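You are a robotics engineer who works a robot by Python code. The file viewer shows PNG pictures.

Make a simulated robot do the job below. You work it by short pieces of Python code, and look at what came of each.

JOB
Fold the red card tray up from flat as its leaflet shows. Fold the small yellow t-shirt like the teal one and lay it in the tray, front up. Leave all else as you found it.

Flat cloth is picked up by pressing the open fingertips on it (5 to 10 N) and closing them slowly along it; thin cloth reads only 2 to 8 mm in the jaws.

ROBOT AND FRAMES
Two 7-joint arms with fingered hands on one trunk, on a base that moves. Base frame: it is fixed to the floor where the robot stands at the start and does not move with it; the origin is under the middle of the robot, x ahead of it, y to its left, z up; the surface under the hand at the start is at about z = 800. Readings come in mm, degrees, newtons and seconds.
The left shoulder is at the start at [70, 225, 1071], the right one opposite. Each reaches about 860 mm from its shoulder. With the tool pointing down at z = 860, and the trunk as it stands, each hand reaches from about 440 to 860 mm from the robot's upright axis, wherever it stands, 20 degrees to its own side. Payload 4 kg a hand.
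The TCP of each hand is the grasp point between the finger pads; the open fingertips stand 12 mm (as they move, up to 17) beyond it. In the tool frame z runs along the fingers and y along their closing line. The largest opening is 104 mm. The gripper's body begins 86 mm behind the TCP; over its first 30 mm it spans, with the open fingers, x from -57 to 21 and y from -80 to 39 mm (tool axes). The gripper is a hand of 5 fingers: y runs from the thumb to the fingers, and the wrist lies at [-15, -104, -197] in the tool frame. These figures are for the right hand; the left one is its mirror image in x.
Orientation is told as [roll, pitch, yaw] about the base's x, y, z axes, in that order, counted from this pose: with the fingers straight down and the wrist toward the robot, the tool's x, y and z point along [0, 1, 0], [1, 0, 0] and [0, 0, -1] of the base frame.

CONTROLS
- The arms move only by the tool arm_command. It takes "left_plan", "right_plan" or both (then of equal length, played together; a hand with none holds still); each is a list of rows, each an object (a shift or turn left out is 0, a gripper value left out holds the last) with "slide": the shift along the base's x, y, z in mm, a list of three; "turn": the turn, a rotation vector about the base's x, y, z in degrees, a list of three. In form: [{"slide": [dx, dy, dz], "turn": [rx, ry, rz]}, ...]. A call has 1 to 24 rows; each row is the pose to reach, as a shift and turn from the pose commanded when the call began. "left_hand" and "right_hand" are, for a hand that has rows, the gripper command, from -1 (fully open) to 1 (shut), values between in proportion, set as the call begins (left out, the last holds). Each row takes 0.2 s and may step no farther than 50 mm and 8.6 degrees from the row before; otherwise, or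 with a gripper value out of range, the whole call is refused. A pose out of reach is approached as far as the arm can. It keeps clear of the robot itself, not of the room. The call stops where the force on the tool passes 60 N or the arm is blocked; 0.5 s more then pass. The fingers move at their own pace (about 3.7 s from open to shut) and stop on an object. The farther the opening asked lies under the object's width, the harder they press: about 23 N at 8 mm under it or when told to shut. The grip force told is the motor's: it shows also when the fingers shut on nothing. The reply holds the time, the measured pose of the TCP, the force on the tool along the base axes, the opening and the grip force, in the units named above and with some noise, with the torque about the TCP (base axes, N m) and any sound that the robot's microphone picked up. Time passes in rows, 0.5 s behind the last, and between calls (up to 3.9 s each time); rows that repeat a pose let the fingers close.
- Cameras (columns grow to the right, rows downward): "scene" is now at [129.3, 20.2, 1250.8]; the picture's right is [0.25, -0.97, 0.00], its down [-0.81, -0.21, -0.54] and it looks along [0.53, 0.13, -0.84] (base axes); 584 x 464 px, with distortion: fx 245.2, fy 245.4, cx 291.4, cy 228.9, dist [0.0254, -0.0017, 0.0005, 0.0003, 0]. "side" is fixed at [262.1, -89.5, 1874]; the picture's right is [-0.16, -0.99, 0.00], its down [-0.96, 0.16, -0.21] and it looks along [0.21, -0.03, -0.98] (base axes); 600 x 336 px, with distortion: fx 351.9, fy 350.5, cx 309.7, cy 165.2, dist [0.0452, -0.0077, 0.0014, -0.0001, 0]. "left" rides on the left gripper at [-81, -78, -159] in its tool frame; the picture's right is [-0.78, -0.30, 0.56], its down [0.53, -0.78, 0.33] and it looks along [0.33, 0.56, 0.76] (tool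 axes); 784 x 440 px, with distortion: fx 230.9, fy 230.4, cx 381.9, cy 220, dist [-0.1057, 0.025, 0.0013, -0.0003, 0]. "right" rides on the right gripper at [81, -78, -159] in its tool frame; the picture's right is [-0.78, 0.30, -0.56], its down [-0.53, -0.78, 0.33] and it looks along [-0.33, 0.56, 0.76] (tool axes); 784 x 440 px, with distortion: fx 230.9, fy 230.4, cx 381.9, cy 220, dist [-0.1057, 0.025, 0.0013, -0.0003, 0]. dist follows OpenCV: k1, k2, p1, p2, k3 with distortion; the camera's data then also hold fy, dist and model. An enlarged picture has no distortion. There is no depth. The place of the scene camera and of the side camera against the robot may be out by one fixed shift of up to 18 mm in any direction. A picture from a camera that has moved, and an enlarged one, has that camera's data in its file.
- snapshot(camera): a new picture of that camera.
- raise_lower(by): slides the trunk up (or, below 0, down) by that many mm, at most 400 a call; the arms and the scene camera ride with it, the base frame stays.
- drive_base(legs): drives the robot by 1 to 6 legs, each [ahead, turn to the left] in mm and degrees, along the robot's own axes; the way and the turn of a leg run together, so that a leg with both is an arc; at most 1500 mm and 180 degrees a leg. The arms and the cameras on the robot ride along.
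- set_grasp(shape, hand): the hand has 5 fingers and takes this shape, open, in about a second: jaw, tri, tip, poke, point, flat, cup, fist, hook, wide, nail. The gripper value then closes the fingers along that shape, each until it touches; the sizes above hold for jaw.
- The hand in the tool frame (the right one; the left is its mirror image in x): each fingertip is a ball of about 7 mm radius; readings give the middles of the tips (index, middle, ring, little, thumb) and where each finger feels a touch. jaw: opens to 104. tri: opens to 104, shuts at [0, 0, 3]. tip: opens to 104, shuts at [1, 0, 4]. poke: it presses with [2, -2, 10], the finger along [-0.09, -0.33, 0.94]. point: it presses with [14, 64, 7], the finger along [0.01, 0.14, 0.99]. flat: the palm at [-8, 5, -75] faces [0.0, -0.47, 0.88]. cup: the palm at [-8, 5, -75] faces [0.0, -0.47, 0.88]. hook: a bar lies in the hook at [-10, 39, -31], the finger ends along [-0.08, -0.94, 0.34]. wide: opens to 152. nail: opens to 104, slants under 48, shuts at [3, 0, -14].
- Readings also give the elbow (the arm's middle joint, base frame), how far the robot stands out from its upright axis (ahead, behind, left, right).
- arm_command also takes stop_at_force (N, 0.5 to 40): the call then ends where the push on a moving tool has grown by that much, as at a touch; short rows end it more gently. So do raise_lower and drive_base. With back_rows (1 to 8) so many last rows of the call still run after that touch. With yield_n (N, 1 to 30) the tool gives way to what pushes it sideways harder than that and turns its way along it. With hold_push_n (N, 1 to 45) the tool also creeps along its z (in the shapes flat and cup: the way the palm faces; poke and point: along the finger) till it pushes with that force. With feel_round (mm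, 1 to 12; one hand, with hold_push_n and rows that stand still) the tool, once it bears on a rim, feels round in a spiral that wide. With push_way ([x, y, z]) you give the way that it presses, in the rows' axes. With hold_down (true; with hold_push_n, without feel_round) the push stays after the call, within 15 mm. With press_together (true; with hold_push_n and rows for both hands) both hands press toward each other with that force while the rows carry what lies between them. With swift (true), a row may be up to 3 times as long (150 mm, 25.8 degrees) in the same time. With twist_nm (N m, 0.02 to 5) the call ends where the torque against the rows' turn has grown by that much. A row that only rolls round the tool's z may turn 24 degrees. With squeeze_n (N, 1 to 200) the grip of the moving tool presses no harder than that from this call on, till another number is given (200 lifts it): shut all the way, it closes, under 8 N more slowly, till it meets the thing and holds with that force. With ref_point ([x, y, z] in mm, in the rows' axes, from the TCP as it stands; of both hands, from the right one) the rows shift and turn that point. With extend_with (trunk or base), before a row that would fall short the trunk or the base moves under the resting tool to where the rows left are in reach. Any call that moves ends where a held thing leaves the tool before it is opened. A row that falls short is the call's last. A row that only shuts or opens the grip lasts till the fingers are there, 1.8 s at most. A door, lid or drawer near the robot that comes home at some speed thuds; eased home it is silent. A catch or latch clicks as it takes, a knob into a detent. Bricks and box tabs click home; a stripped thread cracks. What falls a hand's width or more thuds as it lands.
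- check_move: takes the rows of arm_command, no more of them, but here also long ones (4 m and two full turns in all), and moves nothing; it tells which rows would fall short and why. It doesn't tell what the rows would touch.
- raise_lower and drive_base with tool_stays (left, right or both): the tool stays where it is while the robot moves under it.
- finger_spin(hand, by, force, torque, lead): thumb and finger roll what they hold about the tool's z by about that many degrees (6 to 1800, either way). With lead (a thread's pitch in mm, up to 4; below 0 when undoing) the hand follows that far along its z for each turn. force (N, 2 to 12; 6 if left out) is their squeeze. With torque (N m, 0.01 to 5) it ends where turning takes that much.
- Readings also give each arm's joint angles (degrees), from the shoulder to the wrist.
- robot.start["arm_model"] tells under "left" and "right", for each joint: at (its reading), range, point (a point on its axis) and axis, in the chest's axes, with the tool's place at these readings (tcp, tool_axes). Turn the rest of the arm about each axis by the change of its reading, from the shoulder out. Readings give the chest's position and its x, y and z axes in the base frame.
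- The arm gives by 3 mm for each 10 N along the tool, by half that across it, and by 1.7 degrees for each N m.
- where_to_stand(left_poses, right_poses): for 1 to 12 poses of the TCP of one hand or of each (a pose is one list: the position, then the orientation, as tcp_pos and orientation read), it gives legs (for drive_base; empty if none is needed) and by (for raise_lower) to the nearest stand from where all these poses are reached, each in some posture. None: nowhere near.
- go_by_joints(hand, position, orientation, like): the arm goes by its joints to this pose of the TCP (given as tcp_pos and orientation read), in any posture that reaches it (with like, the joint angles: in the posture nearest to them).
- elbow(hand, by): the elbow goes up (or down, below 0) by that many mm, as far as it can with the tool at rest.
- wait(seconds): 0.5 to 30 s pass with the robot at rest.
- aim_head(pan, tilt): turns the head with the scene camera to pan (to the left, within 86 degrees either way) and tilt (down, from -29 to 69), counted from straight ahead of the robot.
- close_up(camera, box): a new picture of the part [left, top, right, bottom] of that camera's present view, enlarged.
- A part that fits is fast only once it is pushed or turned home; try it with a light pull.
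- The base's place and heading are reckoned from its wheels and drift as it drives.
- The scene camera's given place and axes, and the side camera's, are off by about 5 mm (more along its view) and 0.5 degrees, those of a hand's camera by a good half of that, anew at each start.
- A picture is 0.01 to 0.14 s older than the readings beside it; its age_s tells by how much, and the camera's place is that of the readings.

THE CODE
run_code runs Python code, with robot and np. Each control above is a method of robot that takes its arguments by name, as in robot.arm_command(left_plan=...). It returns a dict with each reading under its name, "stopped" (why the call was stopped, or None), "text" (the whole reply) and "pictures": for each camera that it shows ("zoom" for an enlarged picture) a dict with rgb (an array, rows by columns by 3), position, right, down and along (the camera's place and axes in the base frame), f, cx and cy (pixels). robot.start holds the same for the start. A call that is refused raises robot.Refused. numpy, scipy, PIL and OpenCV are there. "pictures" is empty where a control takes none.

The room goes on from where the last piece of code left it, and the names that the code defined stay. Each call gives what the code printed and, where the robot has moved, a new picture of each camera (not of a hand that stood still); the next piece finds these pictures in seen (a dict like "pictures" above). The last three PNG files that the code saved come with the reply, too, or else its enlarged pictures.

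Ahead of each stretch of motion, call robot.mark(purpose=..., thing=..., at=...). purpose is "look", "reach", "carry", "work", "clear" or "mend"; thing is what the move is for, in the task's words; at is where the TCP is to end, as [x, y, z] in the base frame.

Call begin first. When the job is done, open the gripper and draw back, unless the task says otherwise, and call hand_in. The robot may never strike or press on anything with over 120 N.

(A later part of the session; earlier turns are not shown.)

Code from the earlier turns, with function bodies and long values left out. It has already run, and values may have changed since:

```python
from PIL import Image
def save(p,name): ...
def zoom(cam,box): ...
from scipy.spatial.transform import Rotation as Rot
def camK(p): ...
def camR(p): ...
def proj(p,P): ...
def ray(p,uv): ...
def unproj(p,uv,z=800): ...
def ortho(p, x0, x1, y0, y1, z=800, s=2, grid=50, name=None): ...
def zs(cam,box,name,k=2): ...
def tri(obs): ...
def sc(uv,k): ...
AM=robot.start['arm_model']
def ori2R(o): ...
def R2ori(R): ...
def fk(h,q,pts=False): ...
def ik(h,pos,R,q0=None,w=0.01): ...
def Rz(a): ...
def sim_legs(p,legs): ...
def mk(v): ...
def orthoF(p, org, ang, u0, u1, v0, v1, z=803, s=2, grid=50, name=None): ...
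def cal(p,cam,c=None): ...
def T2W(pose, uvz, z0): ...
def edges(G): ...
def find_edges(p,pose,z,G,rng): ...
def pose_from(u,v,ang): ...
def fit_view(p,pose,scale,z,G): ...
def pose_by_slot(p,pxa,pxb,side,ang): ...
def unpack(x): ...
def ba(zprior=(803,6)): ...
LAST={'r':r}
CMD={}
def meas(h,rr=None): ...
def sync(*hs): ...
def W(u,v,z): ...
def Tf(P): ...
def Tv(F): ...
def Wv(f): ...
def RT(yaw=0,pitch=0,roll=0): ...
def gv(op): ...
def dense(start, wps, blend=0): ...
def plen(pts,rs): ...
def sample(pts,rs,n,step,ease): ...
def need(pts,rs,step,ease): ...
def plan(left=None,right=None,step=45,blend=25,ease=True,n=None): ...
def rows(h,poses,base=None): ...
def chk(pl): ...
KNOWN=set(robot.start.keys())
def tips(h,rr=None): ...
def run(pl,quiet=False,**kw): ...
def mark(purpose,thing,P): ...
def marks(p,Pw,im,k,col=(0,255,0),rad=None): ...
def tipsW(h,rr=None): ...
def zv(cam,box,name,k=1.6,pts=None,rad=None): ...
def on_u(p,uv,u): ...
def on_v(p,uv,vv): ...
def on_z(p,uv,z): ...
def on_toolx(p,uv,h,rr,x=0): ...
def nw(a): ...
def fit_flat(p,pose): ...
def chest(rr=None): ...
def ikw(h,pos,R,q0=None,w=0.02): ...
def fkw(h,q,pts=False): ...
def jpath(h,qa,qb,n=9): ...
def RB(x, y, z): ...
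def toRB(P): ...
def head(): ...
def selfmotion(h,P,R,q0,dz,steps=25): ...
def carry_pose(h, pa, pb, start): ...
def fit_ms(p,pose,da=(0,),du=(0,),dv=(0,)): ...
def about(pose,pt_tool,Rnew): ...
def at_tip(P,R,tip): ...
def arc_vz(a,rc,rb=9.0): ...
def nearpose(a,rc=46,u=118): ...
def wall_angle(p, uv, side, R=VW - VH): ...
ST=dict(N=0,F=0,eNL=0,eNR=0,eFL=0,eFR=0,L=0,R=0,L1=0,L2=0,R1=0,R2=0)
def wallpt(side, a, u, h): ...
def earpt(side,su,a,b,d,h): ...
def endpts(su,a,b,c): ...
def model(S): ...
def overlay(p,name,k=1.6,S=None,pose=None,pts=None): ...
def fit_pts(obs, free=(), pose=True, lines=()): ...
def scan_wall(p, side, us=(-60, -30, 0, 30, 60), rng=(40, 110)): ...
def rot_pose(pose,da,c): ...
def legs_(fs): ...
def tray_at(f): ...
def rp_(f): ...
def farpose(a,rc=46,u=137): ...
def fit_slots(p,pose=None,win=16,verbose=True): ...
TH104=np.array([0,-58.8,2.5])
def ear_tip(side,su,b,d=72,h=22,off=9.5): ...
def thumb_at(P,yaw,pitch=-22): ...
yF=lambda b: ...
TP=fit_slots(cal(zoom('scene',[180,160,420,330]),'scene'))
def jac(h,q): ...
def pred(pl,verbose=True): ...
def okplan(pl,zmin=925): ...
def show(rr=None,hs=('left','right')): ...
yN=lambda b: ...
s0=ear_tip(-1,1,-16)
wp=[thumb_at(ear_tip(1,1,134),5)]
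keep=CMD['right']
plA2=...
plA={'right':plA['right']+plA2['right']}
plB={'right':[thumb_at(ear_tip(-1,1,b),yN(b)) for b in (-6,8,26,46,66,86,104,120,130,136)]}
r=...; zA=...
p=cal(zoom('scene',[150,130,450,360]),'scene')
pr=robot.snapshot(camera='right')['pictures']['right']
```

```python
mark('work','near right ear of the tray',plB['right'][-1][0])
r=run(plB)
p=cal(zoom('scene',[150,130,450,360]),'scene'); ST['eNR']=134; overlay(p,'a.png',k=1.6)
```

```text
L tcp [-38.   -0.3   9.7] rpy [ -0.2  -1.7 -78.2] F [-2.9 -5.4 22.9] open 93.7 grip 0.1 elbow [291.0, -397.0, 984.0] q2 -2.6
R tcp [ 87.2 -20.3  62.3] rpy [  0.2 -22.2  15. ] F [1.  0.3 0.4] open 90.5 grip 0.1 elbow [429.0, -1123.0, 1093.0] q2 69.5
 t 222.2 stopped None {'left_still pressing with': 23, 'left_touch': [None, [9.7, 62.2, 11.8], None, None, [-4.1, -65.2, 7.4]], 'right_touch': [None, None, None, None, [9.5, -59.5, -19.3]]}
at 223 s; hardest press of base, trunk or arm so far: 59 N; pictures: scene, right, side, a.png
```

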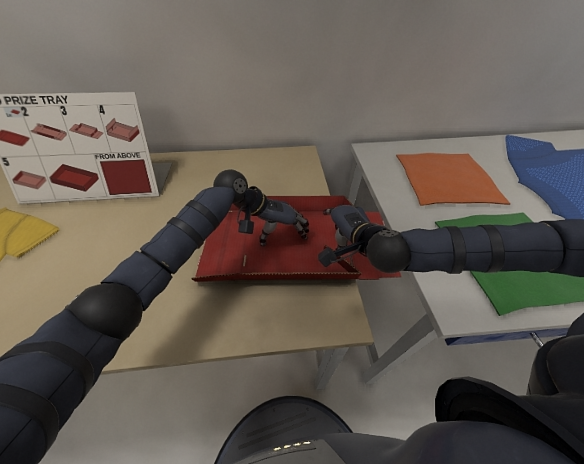

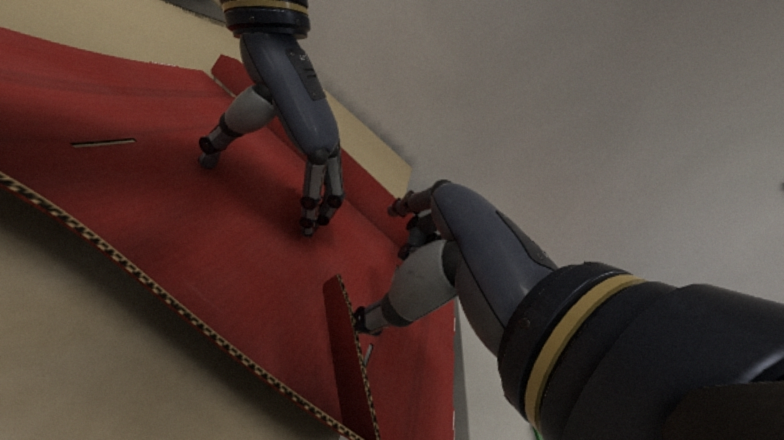

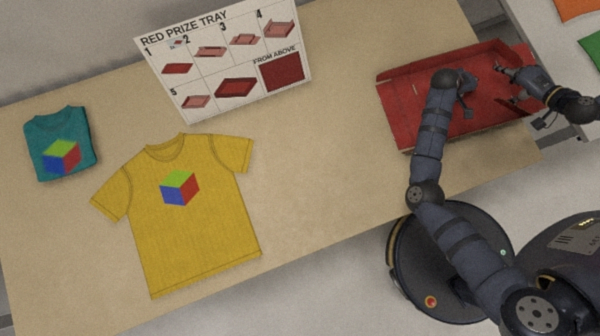

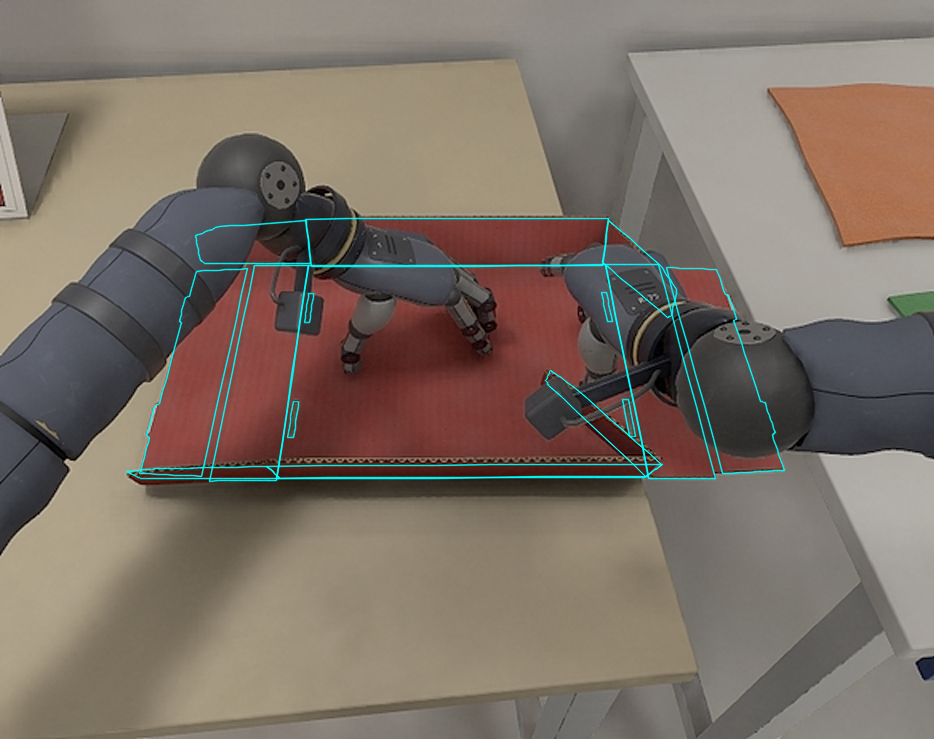

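```python
print(Tf(CMD['left'][0]).round(1), Tf(meas('left')[0]).round(1))
print(LAST['r']['left_joint angles'],LAST['r']['right_joint angles']); print(AM['left']['range'],AM['right']['range'])
for b in (-10,0,30,60,90,120,136): print(b,ear_tip(1,-1,b).round(),ear_tip(-1,-1,b).round())
print(tipsW('left') if True else None)
```

```text
[-37.5  -1.    9.9] [-38.   -0.3   9.7]
[55.3, -2.6, -55.6, 58.3, 71.0, -70.7, -50.1] [59.1, 69.5, -90.9, 131.9, -0.9, -62.6, 91.1]
[[-66.0, 170.0], [-23.0, 147.0], [-147.0, 147.0], [2.0, 144.0], [-164.0, 164.0], [-115.0, 115.0], [-172.0, 172.0]] [[-66.0, 170.0], [-23.0, 147.0], [-147.0, 147.0], [2.0, 144.0], [-164.0, 164.0], [-115.0, 115.0], [-172.0, 172.0]]
-10 [-215.  146.   15.] [-215. -147.   12.]
0 [-218.  134.   18.] [-218. -135.   17.]
30 [-213.   98.   27.] [-213. -100.   29.]
60 [-190.   69.   35.] [-190.  -72.   38.]
90 [-156.   55.   38.] [-156.  -58.   43.]
120 [-118.   60.   37.] [-118.  -63.   41.]
136 [-101.   70.   34.] [-101.  -73.   38.]
[[ 614.09314797 -674.56696465  810.26722056]
 [ 630.33635759 -668.61156379  810.30384762]
 [ 646.9717123  -664.00762387  813.58389503]
 [ 658.8024604  -655.6354832   832.72888549]
 [ 580.03488481 -561.03482388  810.4337225 ]]
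at 223 s; hardest press of base, trunk or arm so far: 59 N; pictures: none, as the robot has not moved
```

```python
Rw=[thumb_at(ear_tip(-1,1,b),y) for b,y in ((120,20),(100,26),(80,32),(68,38))]
Rw+=[thumb_at(ear_tip(-1,1,66)+[2,0,60],48), (W(80,0,105),RT(78,-8)), (W(45,0,60),RT(90,0)), (W(45,0,16),RT(90,0))]
L0=CMD['left']
Lw=[(L0[0]+[0,0,60],L0[1]), (W(-90,30,125),RT(-60,-8)), thumb_at(ear_tip(1,-1,-12)+[0,0,85],-10)]
pl=plan(left=Lw,right=Rw); print(len(pl['left']),okplan(pl))
for (Pl,Rl_),(Pr,Rr2) in zip(pl['left'],pl['right']): print(Tf(Pl).round(),Tf(Pr).round(),R2ori(Rz(-TP[2])@Rl_).round(),R2ori(Rz(-TP[2])@Rr2).round())
```

```text
forecast left elbow z min/max 991.0 1023.0 end [ 300. -370. 1023.] q2 max 7.0 q end [ 62.   0. -43.  50.  30. -43.   9.]
 forecast right elbow z min/max 1092.0 1159.0 end [  480. -1054.  1092.] q2 max 92.0 q end [ 69.  55. -87.  92. 106. -49. -50.]
13 True
[-37.  -1.  31.] [ 98. -15.  65.] [ -0.  -2. -79.] [  0. -22.  19.]
[-41.   1.  69.] [121. -11.  67.] [ -0.  -2. -77.] [ -0. -22.  26.]
[-59.  12.  93.] [142. -19.  66.] [  0.  -4. -71.] [  0. -22.  34.]
[-78.  23. 112.] [148. -27.  84.] [  0.  -7. -64.] [  0. -22.  41.]
[-95.  38. 124.] [144. -30. 119.] [  0.  -9. -58.] [ -0. -21.  49.]
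[-110.   60.  125.] [130. -24. 119.] [  1. -10. -51.] [ -1. -19.  56.]
[-126.   83.  124.] [115. -17. 115.] [  1. -12. -45.] [ -1. -15.  62.]
[-141.  106.  124.] [100. -10. 111.] [  2. -14. -38.] [ -1. -12.  69.]
[-156.  128.  124.] [ 85.  -3. 106.] [  2. -16. -32.] [-0. -9. 76.]
[-172.  151.  124.] [69. -0. 90.] [  1. -18. -25.] [-0. -5. 82.]
[-187.  174.  124.] [51. -0. 65.] [  1. -20. -18.] [-0. -1. 88.]
[-199.  192.  123.] [45. -0. 33.] [  0. -21. -13.] [ 0.  0. 90.]
[-205.  201.  123.] [45.  0. 16.] [  0. -22. -10.] [ 0.  0. 90.]
at 225 s; hardest press of base, trunk or arm so far: 59 N; pictures: scene, right, side
```

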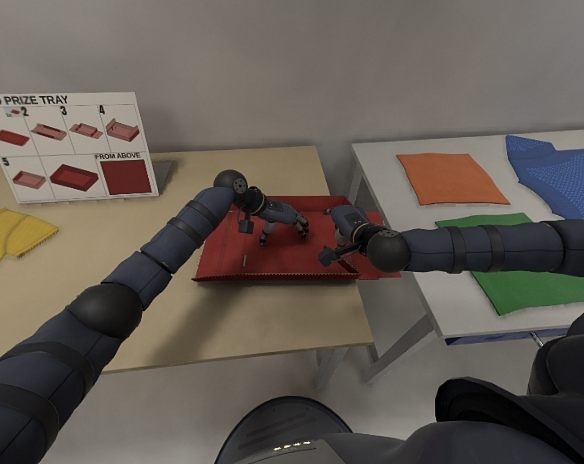

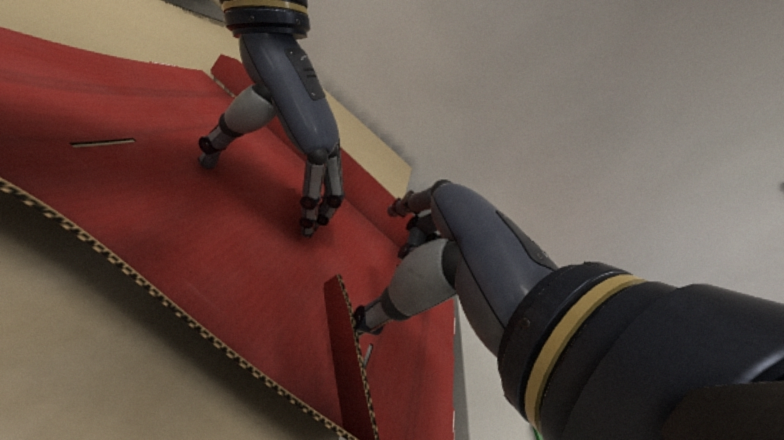

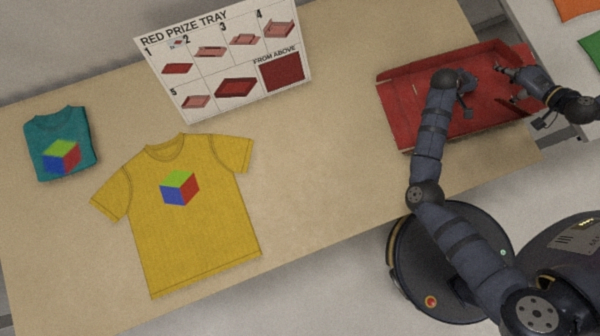

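```python
mark('clear','near right ear of the tray',Rw[3][0])
r=run(plan(right=Rw[:4],ease=False),quiet=True); print(r['stopped'])
mark('reach','tray base (to hold it) and far left ear',Rw[-1][0])
pl=plan(left=Lw,right=Rw[4:]); r=run(pl)
if r['stopped']:
    print('stopped')
else:
    r=robot.set_grasp(shape='nail',hand='left'); LAST['r']=r; sync('left'); show(r)
p=cal(zoom('scene',[150,130,450,360]),'scene'); ST['eNR']=67; overlay(p,'a.png',k=1.6)
```

```text
None
L tcp [-208.4  202.6  108.7] rpy [ -0.7 -21.4  -9.5] F [-1.   1.5 -1.5] open 104.0 grip 0.0 elbow [301.0, -365.0, 1021.0] q2 1.3
R tcp [45.7  1.  15.7] rpy [ 0.2  0.2 89.7] F [ 0.5  0.8 -0.6] open 98.5 grip 0.2 elbow [482.0, -1055.0, 1094.0] q2 55.8
 t 231.6 stopped None {}
L tcp [-208.4  202.6  108.6] rpy [ -0.7 -21.4  -9.4] F [-1.   1.4 -1.5] open 103.4 grip 0.1 elbow [301.0, -365.0, 1021.0] q2 1.3
R tcp [45.7  1.2 15.7] rpy [ 0.2  0.2 89.7] F [ 0.4  0.9 -0.6] open 98.5 grip 0.0 elbow [483.0, -1055.0, 1094.0] q2 55.7
 t 232.5 stopped None {}
at 233 s; hardest press of base, trunk or arm so far: 59 N; pictures: scene, right, left, side, a.png
```

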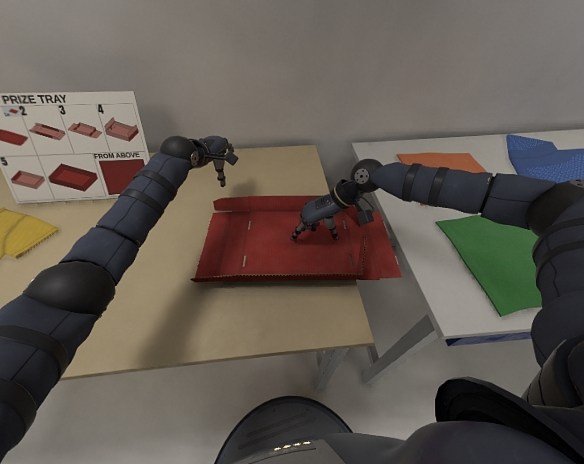

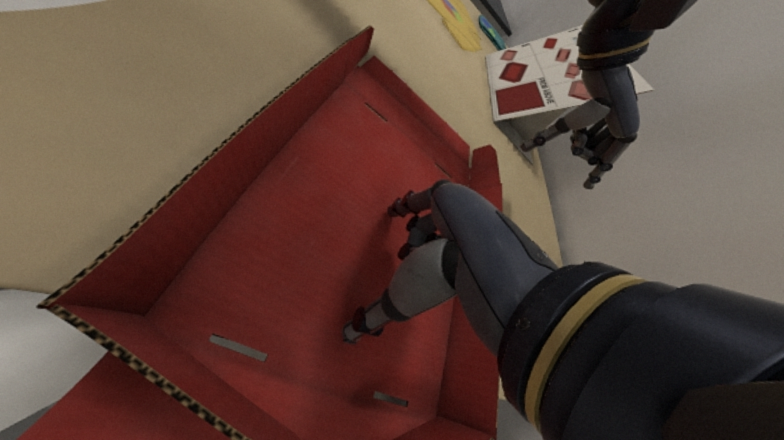

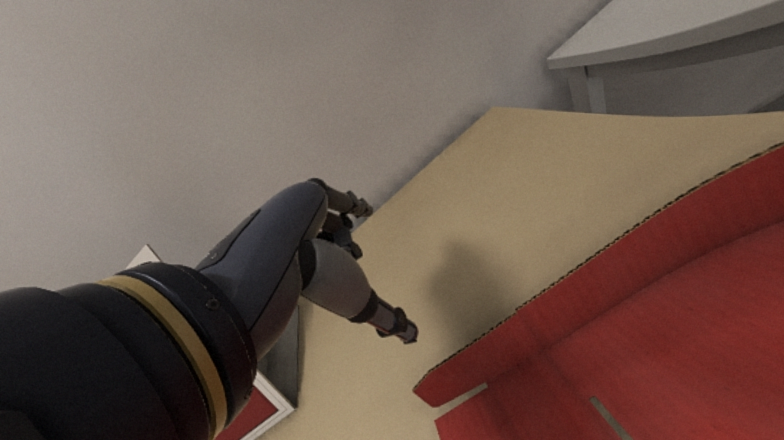

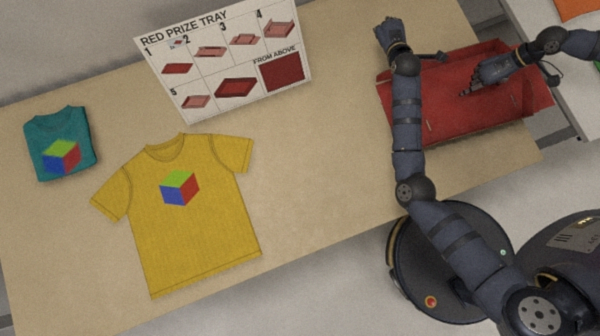

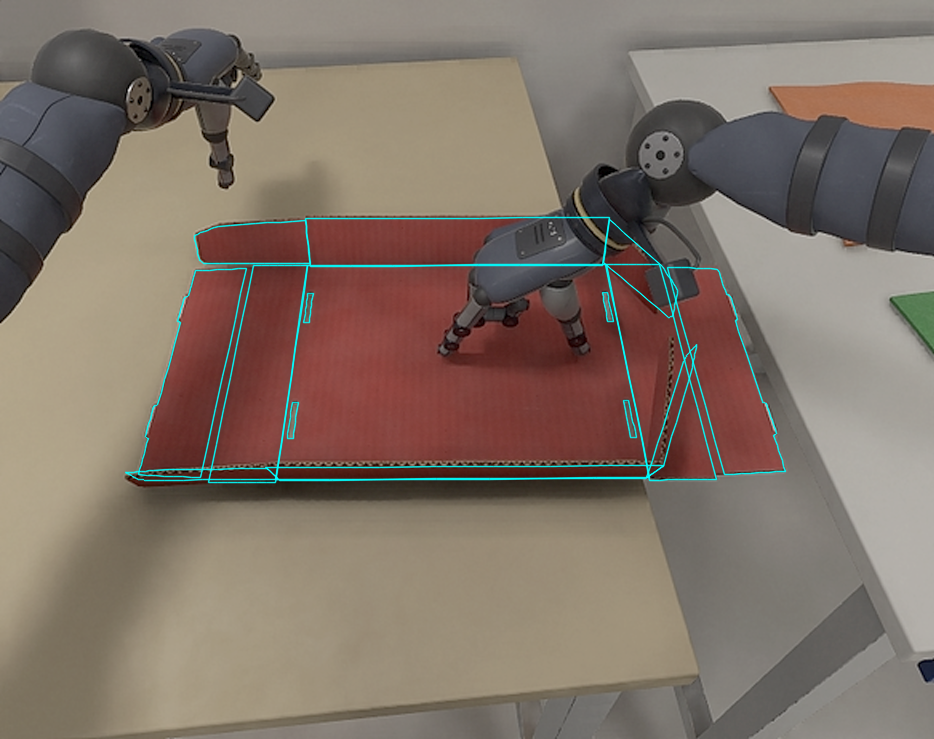

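```python
ST['eNR']=76
mark('work','hold the tray base down',W(45,0,9))
r=robot.arm_command(right_plan=[{'slide':[0,0,-5]}]*5,hold_push_n=18,hold_down=True); LAST['r']=r; sync('right'); show(r)
yFL=lambda b: float(np.interp(b,[0,135],[-10,0]))
Lw=[thumb_at(ear_tip(1,-1,-12),-10)]
Lw2=[thumb_at(ear_tip(1,-1,b),yFL(b)) for b in (-4,8,26,46,66,86,104,120,130,138)]
pl=plan(left=Lw+Lw2,blend=8,step=32); print(len(pl['left']),okplan(pl))
for Pl,Rl_ in pl['left']: print(Tf(Pl+Rl_@TH104).round(),end=' ')
```

```text
L tcp [-208.1  200.7  109.9] rpy [ -0.7 -21.5  -9.5] F [-1.1  2.9 -2.5] open 104.0 grip 0.1 elbow [301.0, -366.0, 1021.0] q2 1.3
R tcp [43.9  1.6  7.1] rpy [-0.3 -0.2 89.7] F [ 3.3 -1.  18.2] open 98.4 grip 0.1 elbow [483.0, -1053.0, 1088.0] q2 55.0
 t 234.0 stopped None {'right_still pressing with': 18, 'right_touch': [[1.1, 60.8, 7.1], None, None, None, [-0.4, -61.8, 6.3]]}
 forecast left elbow z min/max 932.0 1018.0 end [ 264. -429.  942.] q2 max 7.0 q end [ 45.  -6. -47.  69.  -5. -56.  39.]
10 True
[-217.  149.   69.] [-216.  149.   41.] [-216.  143.   16.] [-217.  115.   23.] [-208.   89.   29.] [-188.   68.   35.] [-161.   57.   38.] [-131.   57.   38.] [-109.   65.   36.] [-99.  71.  34.]
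at 234 s; hardest press of base, trunk or arm so far: 59 N; pictures: scene, right, side
```

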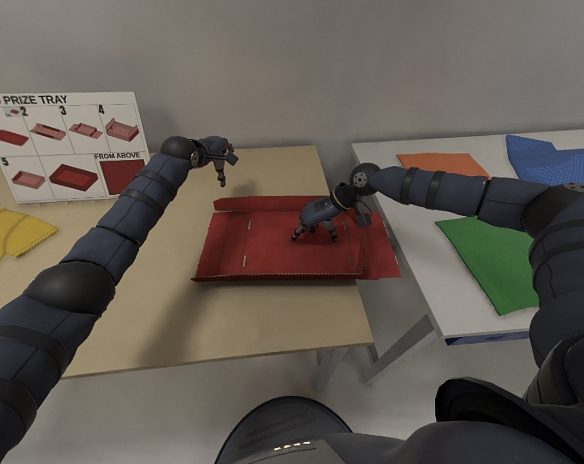

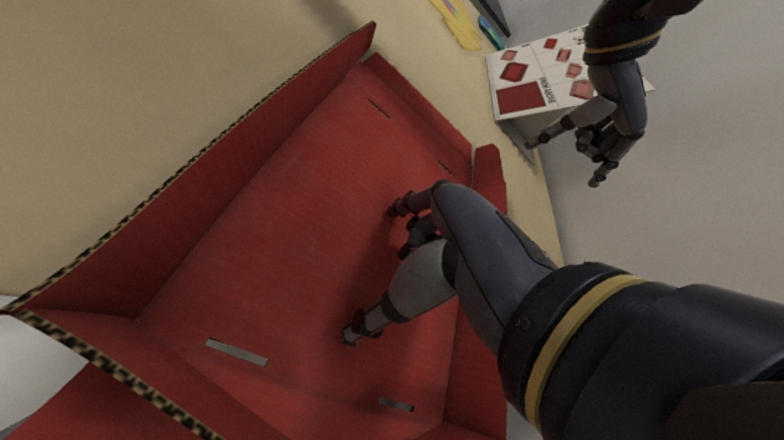

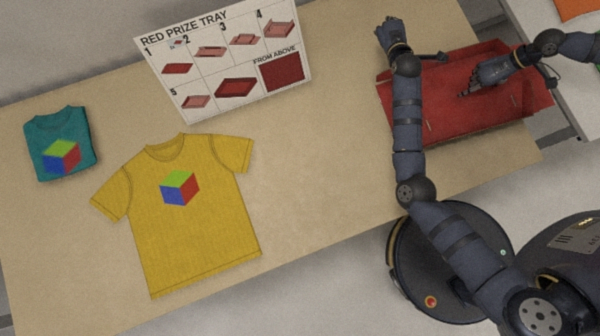

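```python
def chain(h,segs):
    keep=CMD[h]; out=[]
    for wps,kw in segs:
        ps=plan(**{h:wps},**kw)[h]; out+=ps; CMD[h]=ps[-1]
    CMD[h]=keep; return {h:out}
pl=chain('left',[(Lw,dict(step=32,ease=False)),(Lw2,dict(step=28,blend=6))])
mark('work','far left ear of the tray',pl['left'][-1][0])
if okplan(pl): r=run(pl)
p=cal(zoom('scene',[150,130,450,360]),'scene'); ST['eFL']=136; overlay(p,'a.png',k=1.6)
```

```text
forecast left elbow z min/max 933.0 1015.0 end [ 264. -429.  942.] q2 max 7.0 q end [ 45.  -6. -47.  69.  -5. -56.  39.]
L tcp [-99.1 124.5  58.2] rpy [ -0.1 -22.2  -0.3] F [-1.3 -0.7 -0.4] open 97.0 grip 0.1 elbow [271.0, -410.0, 952.0] q2 -3.3
R tcp [42.2  1.8  8. ] rpy [-0.3 -0.4 89.6] F [ 1.3  0.9 18.7] open 89.4 grip 0.1 elbow [483.0, -1052.0, 1088.0] q2 55.0
 t 237.5 stopped None {'left_touch': [None, None, None, None, [-5.2, -54.0, 3.7]], 'right_still pressing with': 18, 'right_touch': [[3.5, 60.3, 7.9], None, None, None, [1.7, -63.2, 7.0]]}
at 238 s; hardest press of base, trunk or arm so far: 59 N; pictures: scene, right, left, side, a.png
```

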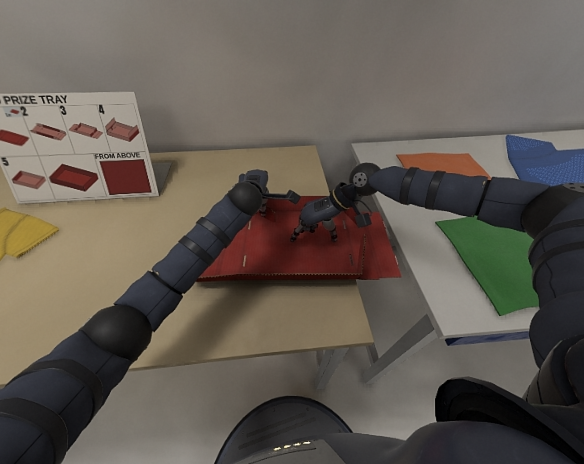

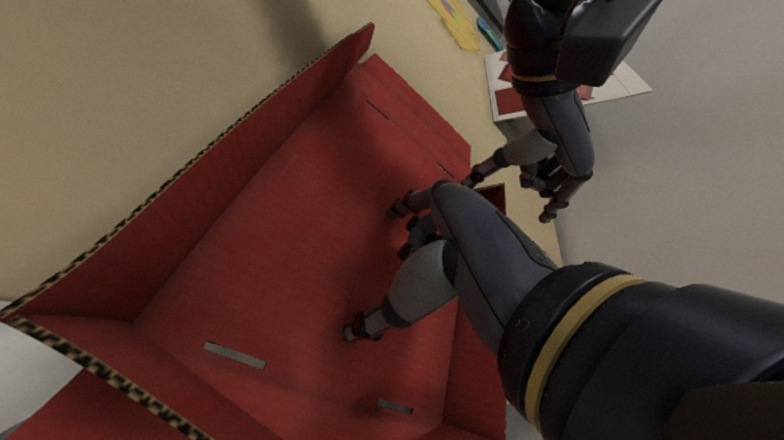

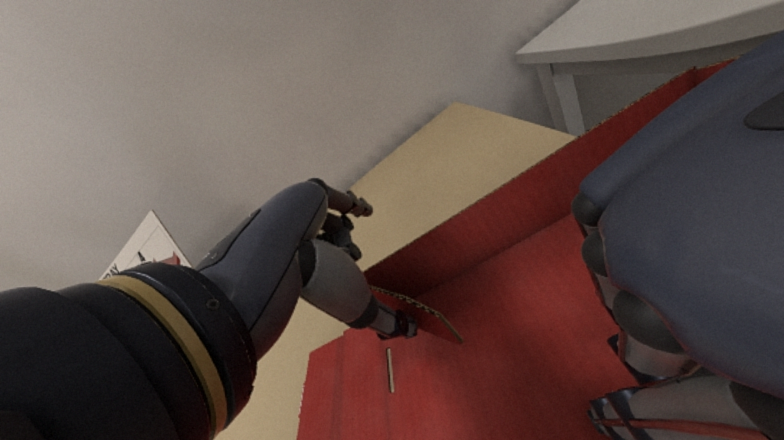

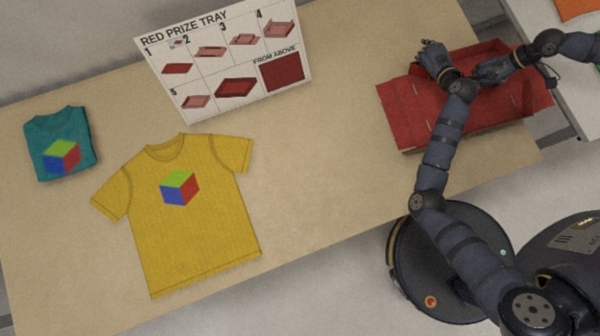

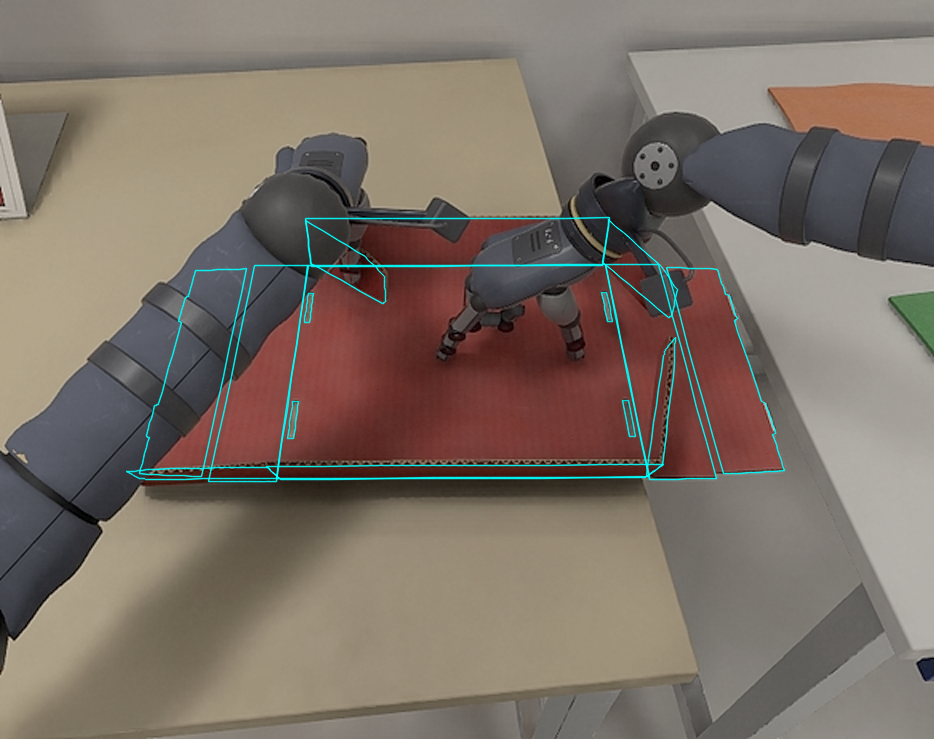

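```python
yNL=lambda b: float(np.interp(b,[0,60,135],[-45,-35,-12]))
Lw=[thumb_at(ear_tip(1,-1,b),y) for b,y in ((120,-3),(100,-6),(80,-9),(66,-12))]
Lw+=[thumb_at([-205,30,70],-20),thumb_at([-222,-70,88],-35),thumb_at(ear_tip(-1,-1,-13)+[0,0,72],-45)]
Lw1=[thumb_at(ear_tip(-1,-1,-13),-45)]
Lw2=[thumb_at(ear_tip(-1,-1,b),yNL(b)) for b in (-5,8,26,46,66,86,104,120,130,138)]
pl=chain('left',[(Lw,dict(step=42,blend=18,ease=False)),(Lw1,dict(step=28,ease=False)),(Lw2,dict(step=28,blend=6))])
for Pl,Rl_ in pl['left']: print(Tf(Pl+Rl_@TH104).round(),end=' ')
print(len(pl['left']),okplan(pl))
```

```text
[-141.   56.   38.] [-184.   59.   40.] [-202.   34.   65.] [-211.   -2.   76.] [-217.  -39.   82.] [-221.  -77.   87.] [-218. -114.   85.] [-214. -151.   83.] [-214. -151.   59.] [-214. -151.   35.] [-214. -151.   11.] [-217. -137.   16.] [-217. -114.   24.] [-207.  -92.   32.] [-190.  -73.   38.] [-164.  -60.   42.] [-133.  -60.   43.] [-109.  -68.   40.] [-99. -74.  38.]  forecast left elbow z min/max 895.0 993.0 end [ 178. -362.  895.] q2 max 45.0 q end [ 33.  11. -55. 107.   2. -66.  37.]
19 False
at 241 s; hardest press of base, trunk or arm so far: 59 N; pictures: scene, left, side
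```

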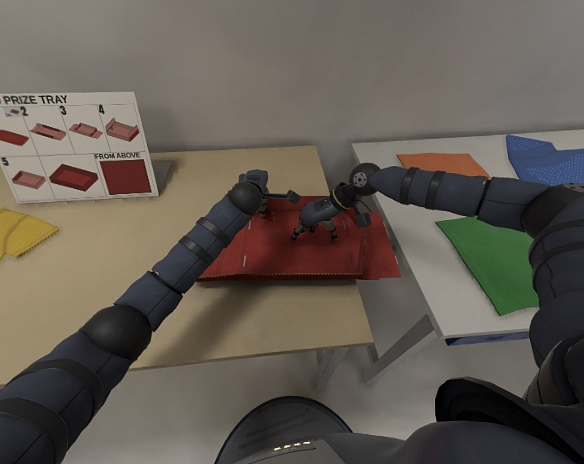

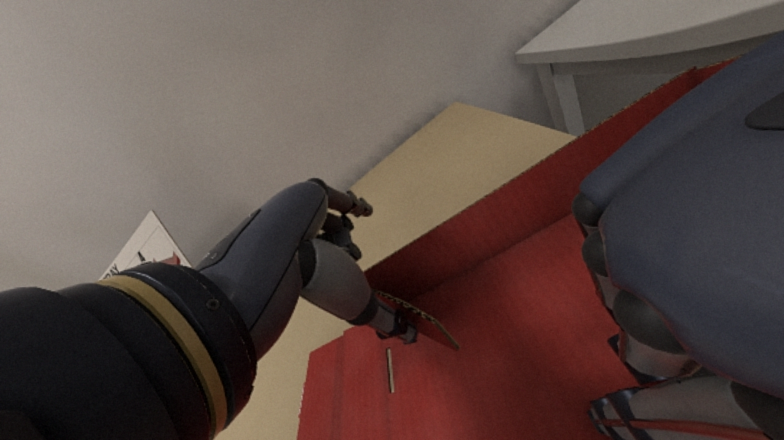

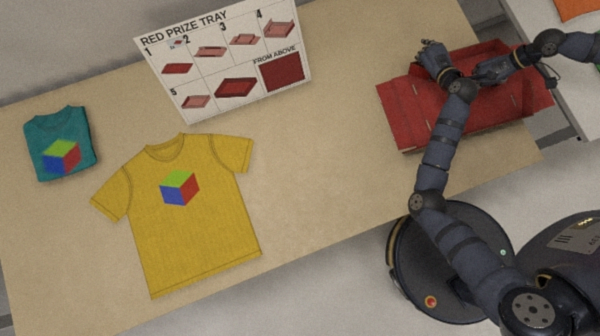

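```python
yNL=lambda b: float(np.interp(b,[0,60,135],[-45,-38,-18]))
Lw2=[thumb_at(ear_tip(-1,-1,b),yNL(b)) for b in (-5,8,26,46,66,86,104,120,130,138)]
plA=chain('left',[(Lw,dict(step=38,blend=18,ease=False)),(Lw1,dict(step=28,ease=False)),(Lw2,dict(step=28,blend=6))])
if okplan(plA,zmin=885):
    mark('work','near left ear of the tray',plA['left'][-1][0]); r=run(plA)
p=cal(zoom('scene',[150,130,450,360]),'scene'); ST['eFL']=72; ST['eNL']=136; overlay(p,'a.png',k=1.6)
```

```text
forecast left elbow z min/max 902.0 993.0 end [ 179. -348.  902.] q2 max 45.0 q end [ 35.  13. -56. 106.   8. -62.  33.]
L tcp [-82.7 -23.1  61.4] rpy [ -0.1 -22.  -17.9] F [-2.   1.7 -1.3] open 96.7 grip 0.0 elbow [180.0, -348.0, 900.0] q2 12.9
R tcp [42.   1.9  8.3] rpy [-0.2 -0.4 89.8] F [ 0.8  0.1 19.2] open 89.5 grip 0.1 elbow [483.0, -1052.0, 1088.0] q2 55.0
 t 247.4 stopped None {'right_still pressing with': 18, 'right_touch': [[1.8, 58.7, 8.1], None, None, None, [2.7, -65.3, 6.0]]}
at 248 s; hardest press of base, trunk or arm so far: 59 N; pictures: scene, left, side, a.png
```

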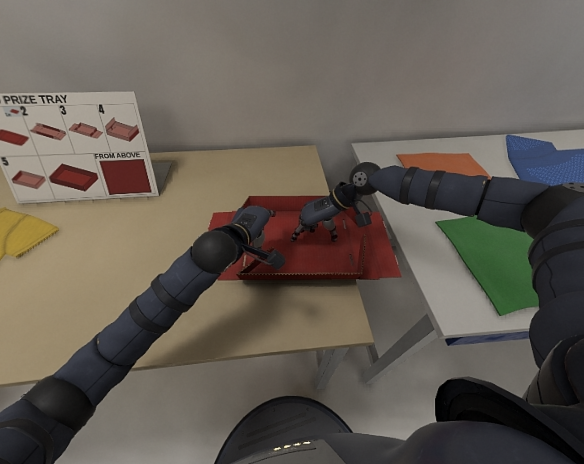

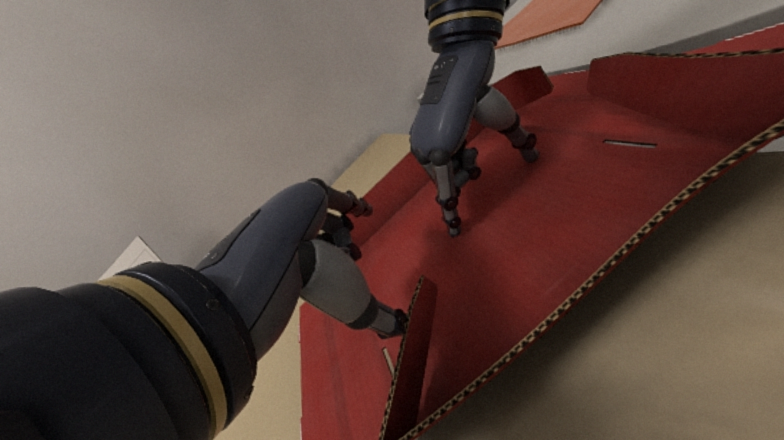

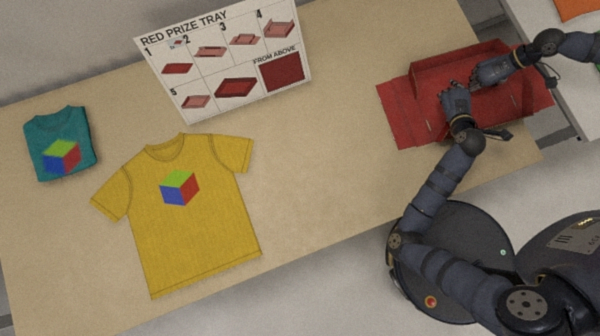

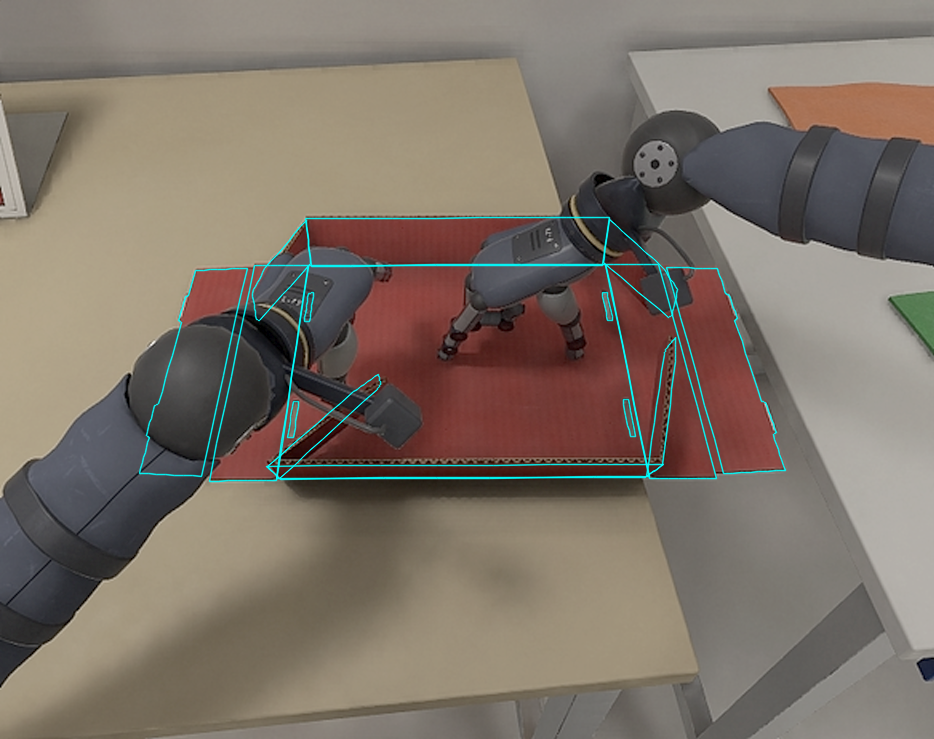

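```python
TH60=np.array([0.5,-37.0,-4.3])
def Lth(P,yaw=-88,pitch=-23): return at_tip(W(*P),RT(yaw,pitch),TH60)
Lw=[thumb_at(ear_tip(-1,-1,b),y) for b,y in ((120,-23),(100,-30),(80,-36),(66,-41))]
Lw+=[thumb_at([-225,-60,52],-50),thumb_at([-275,-30,60],-68),Lth([-290,-3,45])]
Lw1=[Lth([-280,-3,22])]
pl=chain('left',[(Lw+Lw1,dict(step=38,blend=18))])
for Pl,Rl_ in pl['left']: print(Tf(Pl+Rl_@TH104).round(),Tf(Pl+Rl_@np.array([0,58.8,2.5])).round())
print(len(pl['left']),okplan(pl,885), gv(60))
```

```text
[-115.  -66.   41.] [-74.  35.  85.]
[-142.  -59.   43.] [-88.  36.  87.]
[-172.  -63.   41.] [-106.   24.   85.]
[-202.  -65.   45.] [-125.   13.   89.]
[-232.  -56.   53.] [-146.   10.   97.]
[-253.  -44.   56.] [-159.   11.  101.]
[-273.  -31.   59.] [-173.   11.  103.]
[-287.  -21.   49.] [-182.    7.   94.]
[-299.  -11.   38.] [-192.    3.   84.]
[-303.   -4.   20.] [-195.   -0.   66.]
[-297.   -4.    7.] [-189.   -0.   53.]
 forecast left elbow z min/max 913.0 1022.0 end [ 250. -287. 1017.] q2 max 36.0 q end [ 61.  18. -57.  42. 115. -83. -93.]
11 True -0.15384615384615374
at 251 s; hardest press of base, trunk or arm so far: 59 N; pictures: scene, side
```

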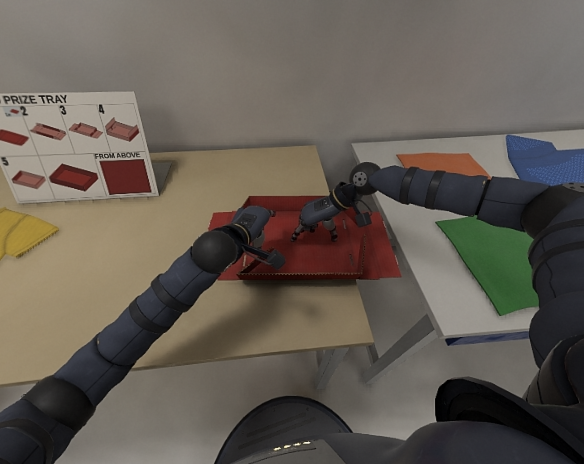

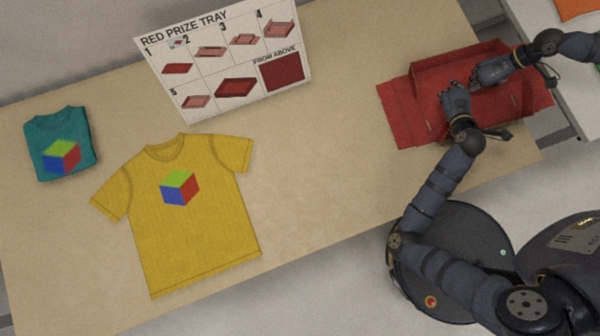

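```python
mark('reach','left end flap of the tray',pl['left'][-1][0])
r=run(pl,left_hand=gv(60))
print(tips('left').round(1)); print(np.array([Tf(x) for x in tipsW('left')]).round(1))
p=cal(zoom('scene',[120,160,300,300]),'scene'); ST['eNL']=74; overlay(p,'a.png',k=1.6)
```

```text
L tcp [-244.5   -2.6   32.1] rpy [  0.3 -23.3 -88.4] F [ 0.3  2.7 -1.5] open 60.1 grip 0.0 elbow [251.0, -288.0, 1014.0] q2 17.6
R tcp [41.7  2.   8.4] rpy [-0.1 -0.6 89.8] F [-0.3  1.4 17.5] open 89.0 grip 0.1 elbow [483.0, -1052.0, 1087.0] q2 55.0
 t 254.3 stopped None {'right_still pressing with': 18, 'right_touch': [[1.8, 58.8, 8.9], None, None, None, [3.3, -65.2, 7.0]]}
[[-212.3   -2.1   49.7]
 [-267.1    5.5   73.2]
 [-273.7   21.4   79.6]
 [-278.3   31.5   85.8]
 [-282.4   -3.6   21.8]]
[[-212.3   -2.1   49.7]
 [-267.1    5.5   73.2]
 [-273.7   21.4   79.6]
 [-278.3   31.5   85.8]
 [-282.4   -3.6   21.8]]
at 255 s; hardest press of base, trunk or arm so far: 59 N; pictures: scene, left, side, a.png
```

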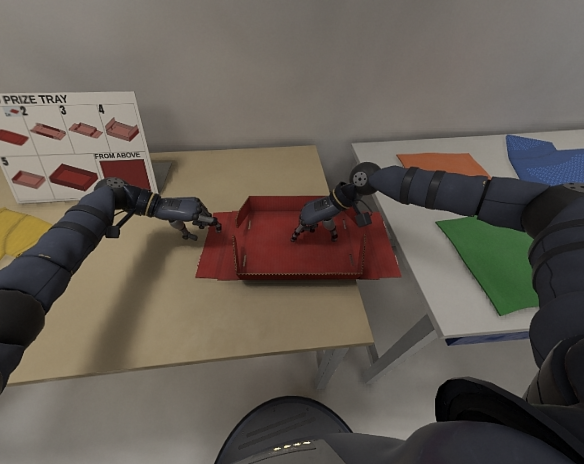

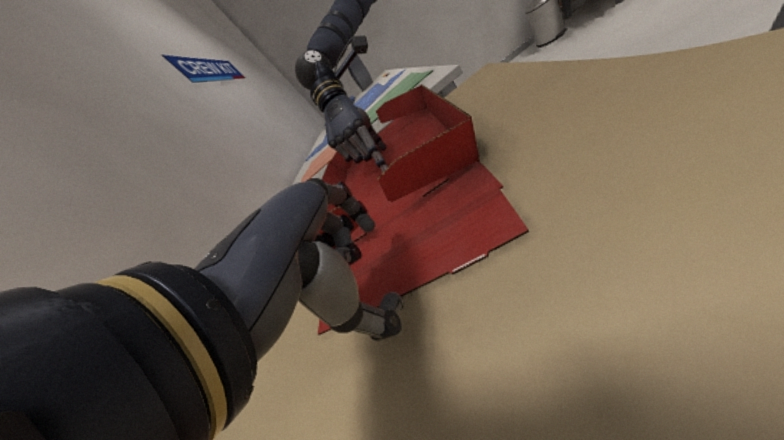

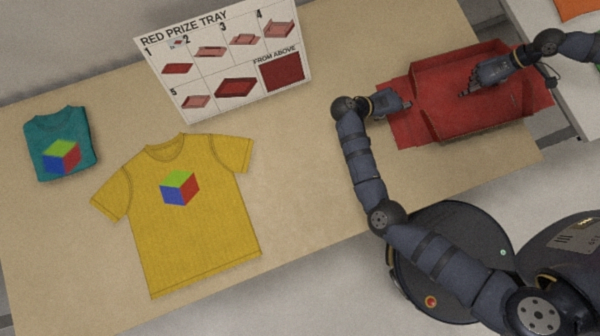

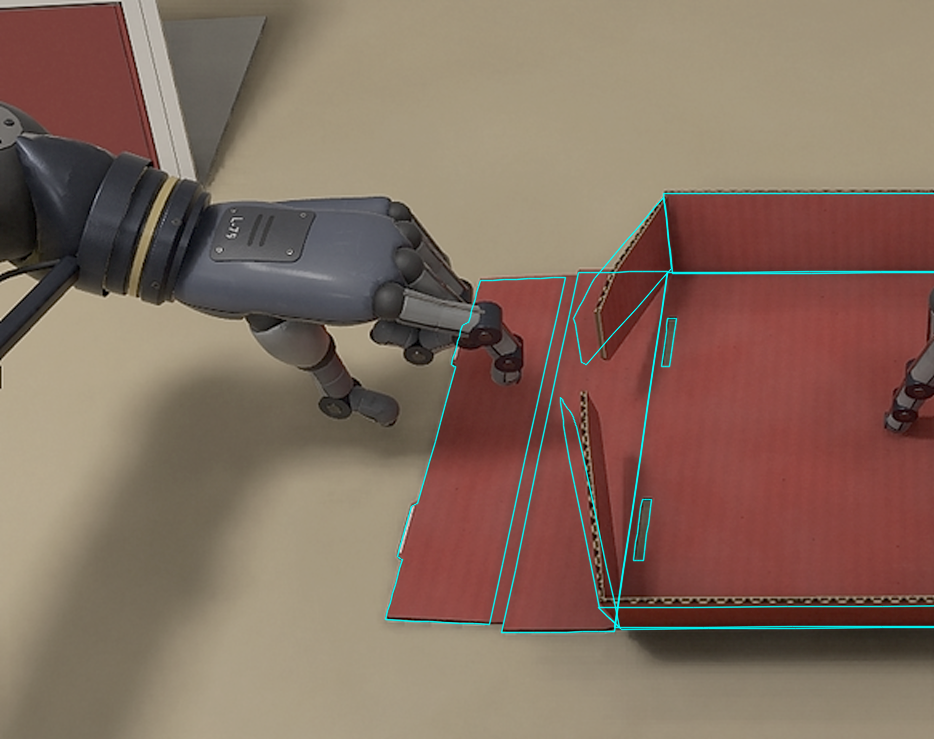

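```python
ST['eNL']=80; ST['eFL']=79
sync('right'); R0_=CMD['right']
Rw=[(R0_[0]+[0,0,34],R0_[1]), at_tip(W(160,0,44),RT(90,-6),TH104), at_tip(W(215,0,34),RT(90,-12),TH104)]
Lw=[Lth([-271,-3,9.5])]
pl=plan(left=Lw,right=Rw,step=36,blend=12); print(len(pl['left']),okplan(pl,885))
mark('reach','overhanging right flap, to tip the left flap up',Rw[-1][0])
r=run(pl); sync('right')
print(tips('right').round(1)); print(tips('left').round(1))
```

```text
forecast left elbow z min/max 1009.0 1014.0 end [ 251. -294. 1009.] q2 max 17.0 q end [ 60.  16. -55.  41. 113. -83. -93.]
 forecast right elbow z min/max 1095.0 1108.0 end [  424. -1130.  1108.] q2 max 72.0 q end [ 61.  72. -78.  89. 132. -55. -80.]
6 True
L tcp [-235.6   -1.9   19.6] rpy [  0.2 -23.2 -88.2] F [ 0.2  2.9 -1.1] open 60.1 grip 0.0 elbow [251.0, -293.0, 1008.0] q2 16.7
R tcp [161.2  -1.6  38.1] rpy [  0.1 -11.1  90.1] F [0.1 0.3 0.3] open 98.4 grip 0.1 elbow [425.0, -1131.0, 1106.0] q2 72.0
 t 259.5 stopped None {}
[[103.4  -1.4  47.2]
 [173.7   7.4  83.5]
 [178.6  23.3  90.7]
 [180.8  36.   97.9]
 [218.4  -1.2  24.2]]
[[-203.4   -1.3   37.1]
 [-258.2    6.1   60.8]
 [-264.8   22.1   67.1]
 [-269.4   32.1   73.3]
 [-273.5   -3.1    9.3]]
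at 260 s; hardest press of base, trunk or arm so far: 59 N; pictures: scene, right, left, side
```

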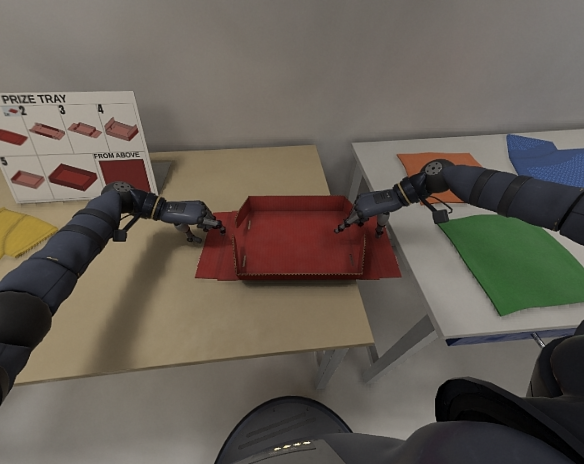

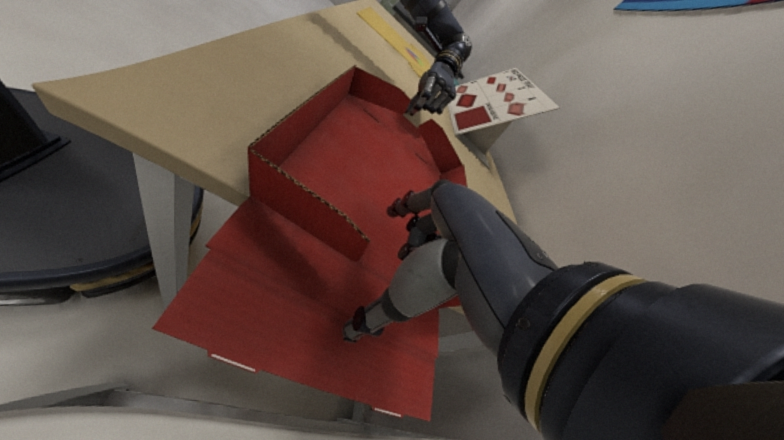

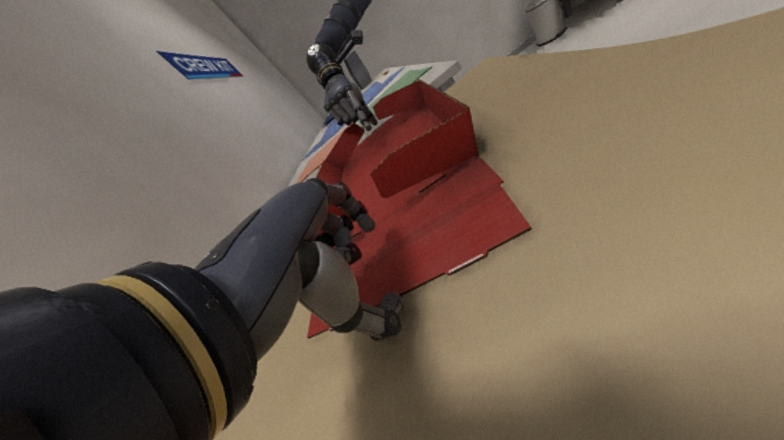

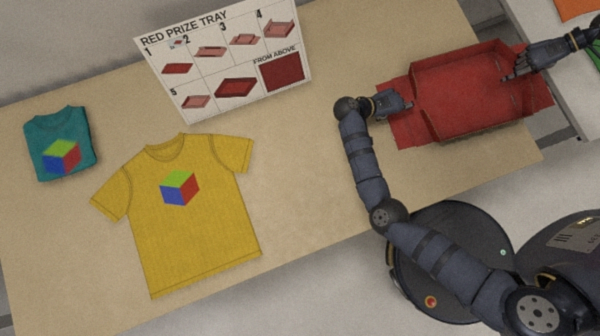

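```python
P,R_=CMD['right']
pl={'right':[(P+[0,0,-d],R_) for d in (8,14,18,21,22.5)]}
mark('work','tip the left flap up',pl['right'][-1][0])
r=run(pl); print(tips('right').round(1)[4])
zl_=zv('left',[280,140,560,360],'a.png',k=1.4)
p=cal(zoom('scene',[150,160,420,300]),'scene'); overlay(p,'b.png',k=1.6)
```

```text
L tcp [-235.7   -1.9   19.7] rpy [  0.2 -23.2 -88.3] F [ 0.1  3.  -1. ] open 60.1 grip 0.0 elbow [251.0, -294.0, 1008.0] q2 16.7
R tcp [160.9  -1.1  15.8] rpy [  0.1 -11.   90.1] F [0.2 0.1 1.3] open 98.4 grip 0.1 elbow [428.0, -1126.0, 1097.0] q2 70.5
 t 260.8 stopped None {'right_touch': [None, None, None, None, [-0.1, -60.3, 8.4]]}
[218.1  -0.6   2. ]
at 261 s; hardest press of base, trunk or arm so far: 59 N; pictures: scene, right, side, a.png, b.png
```

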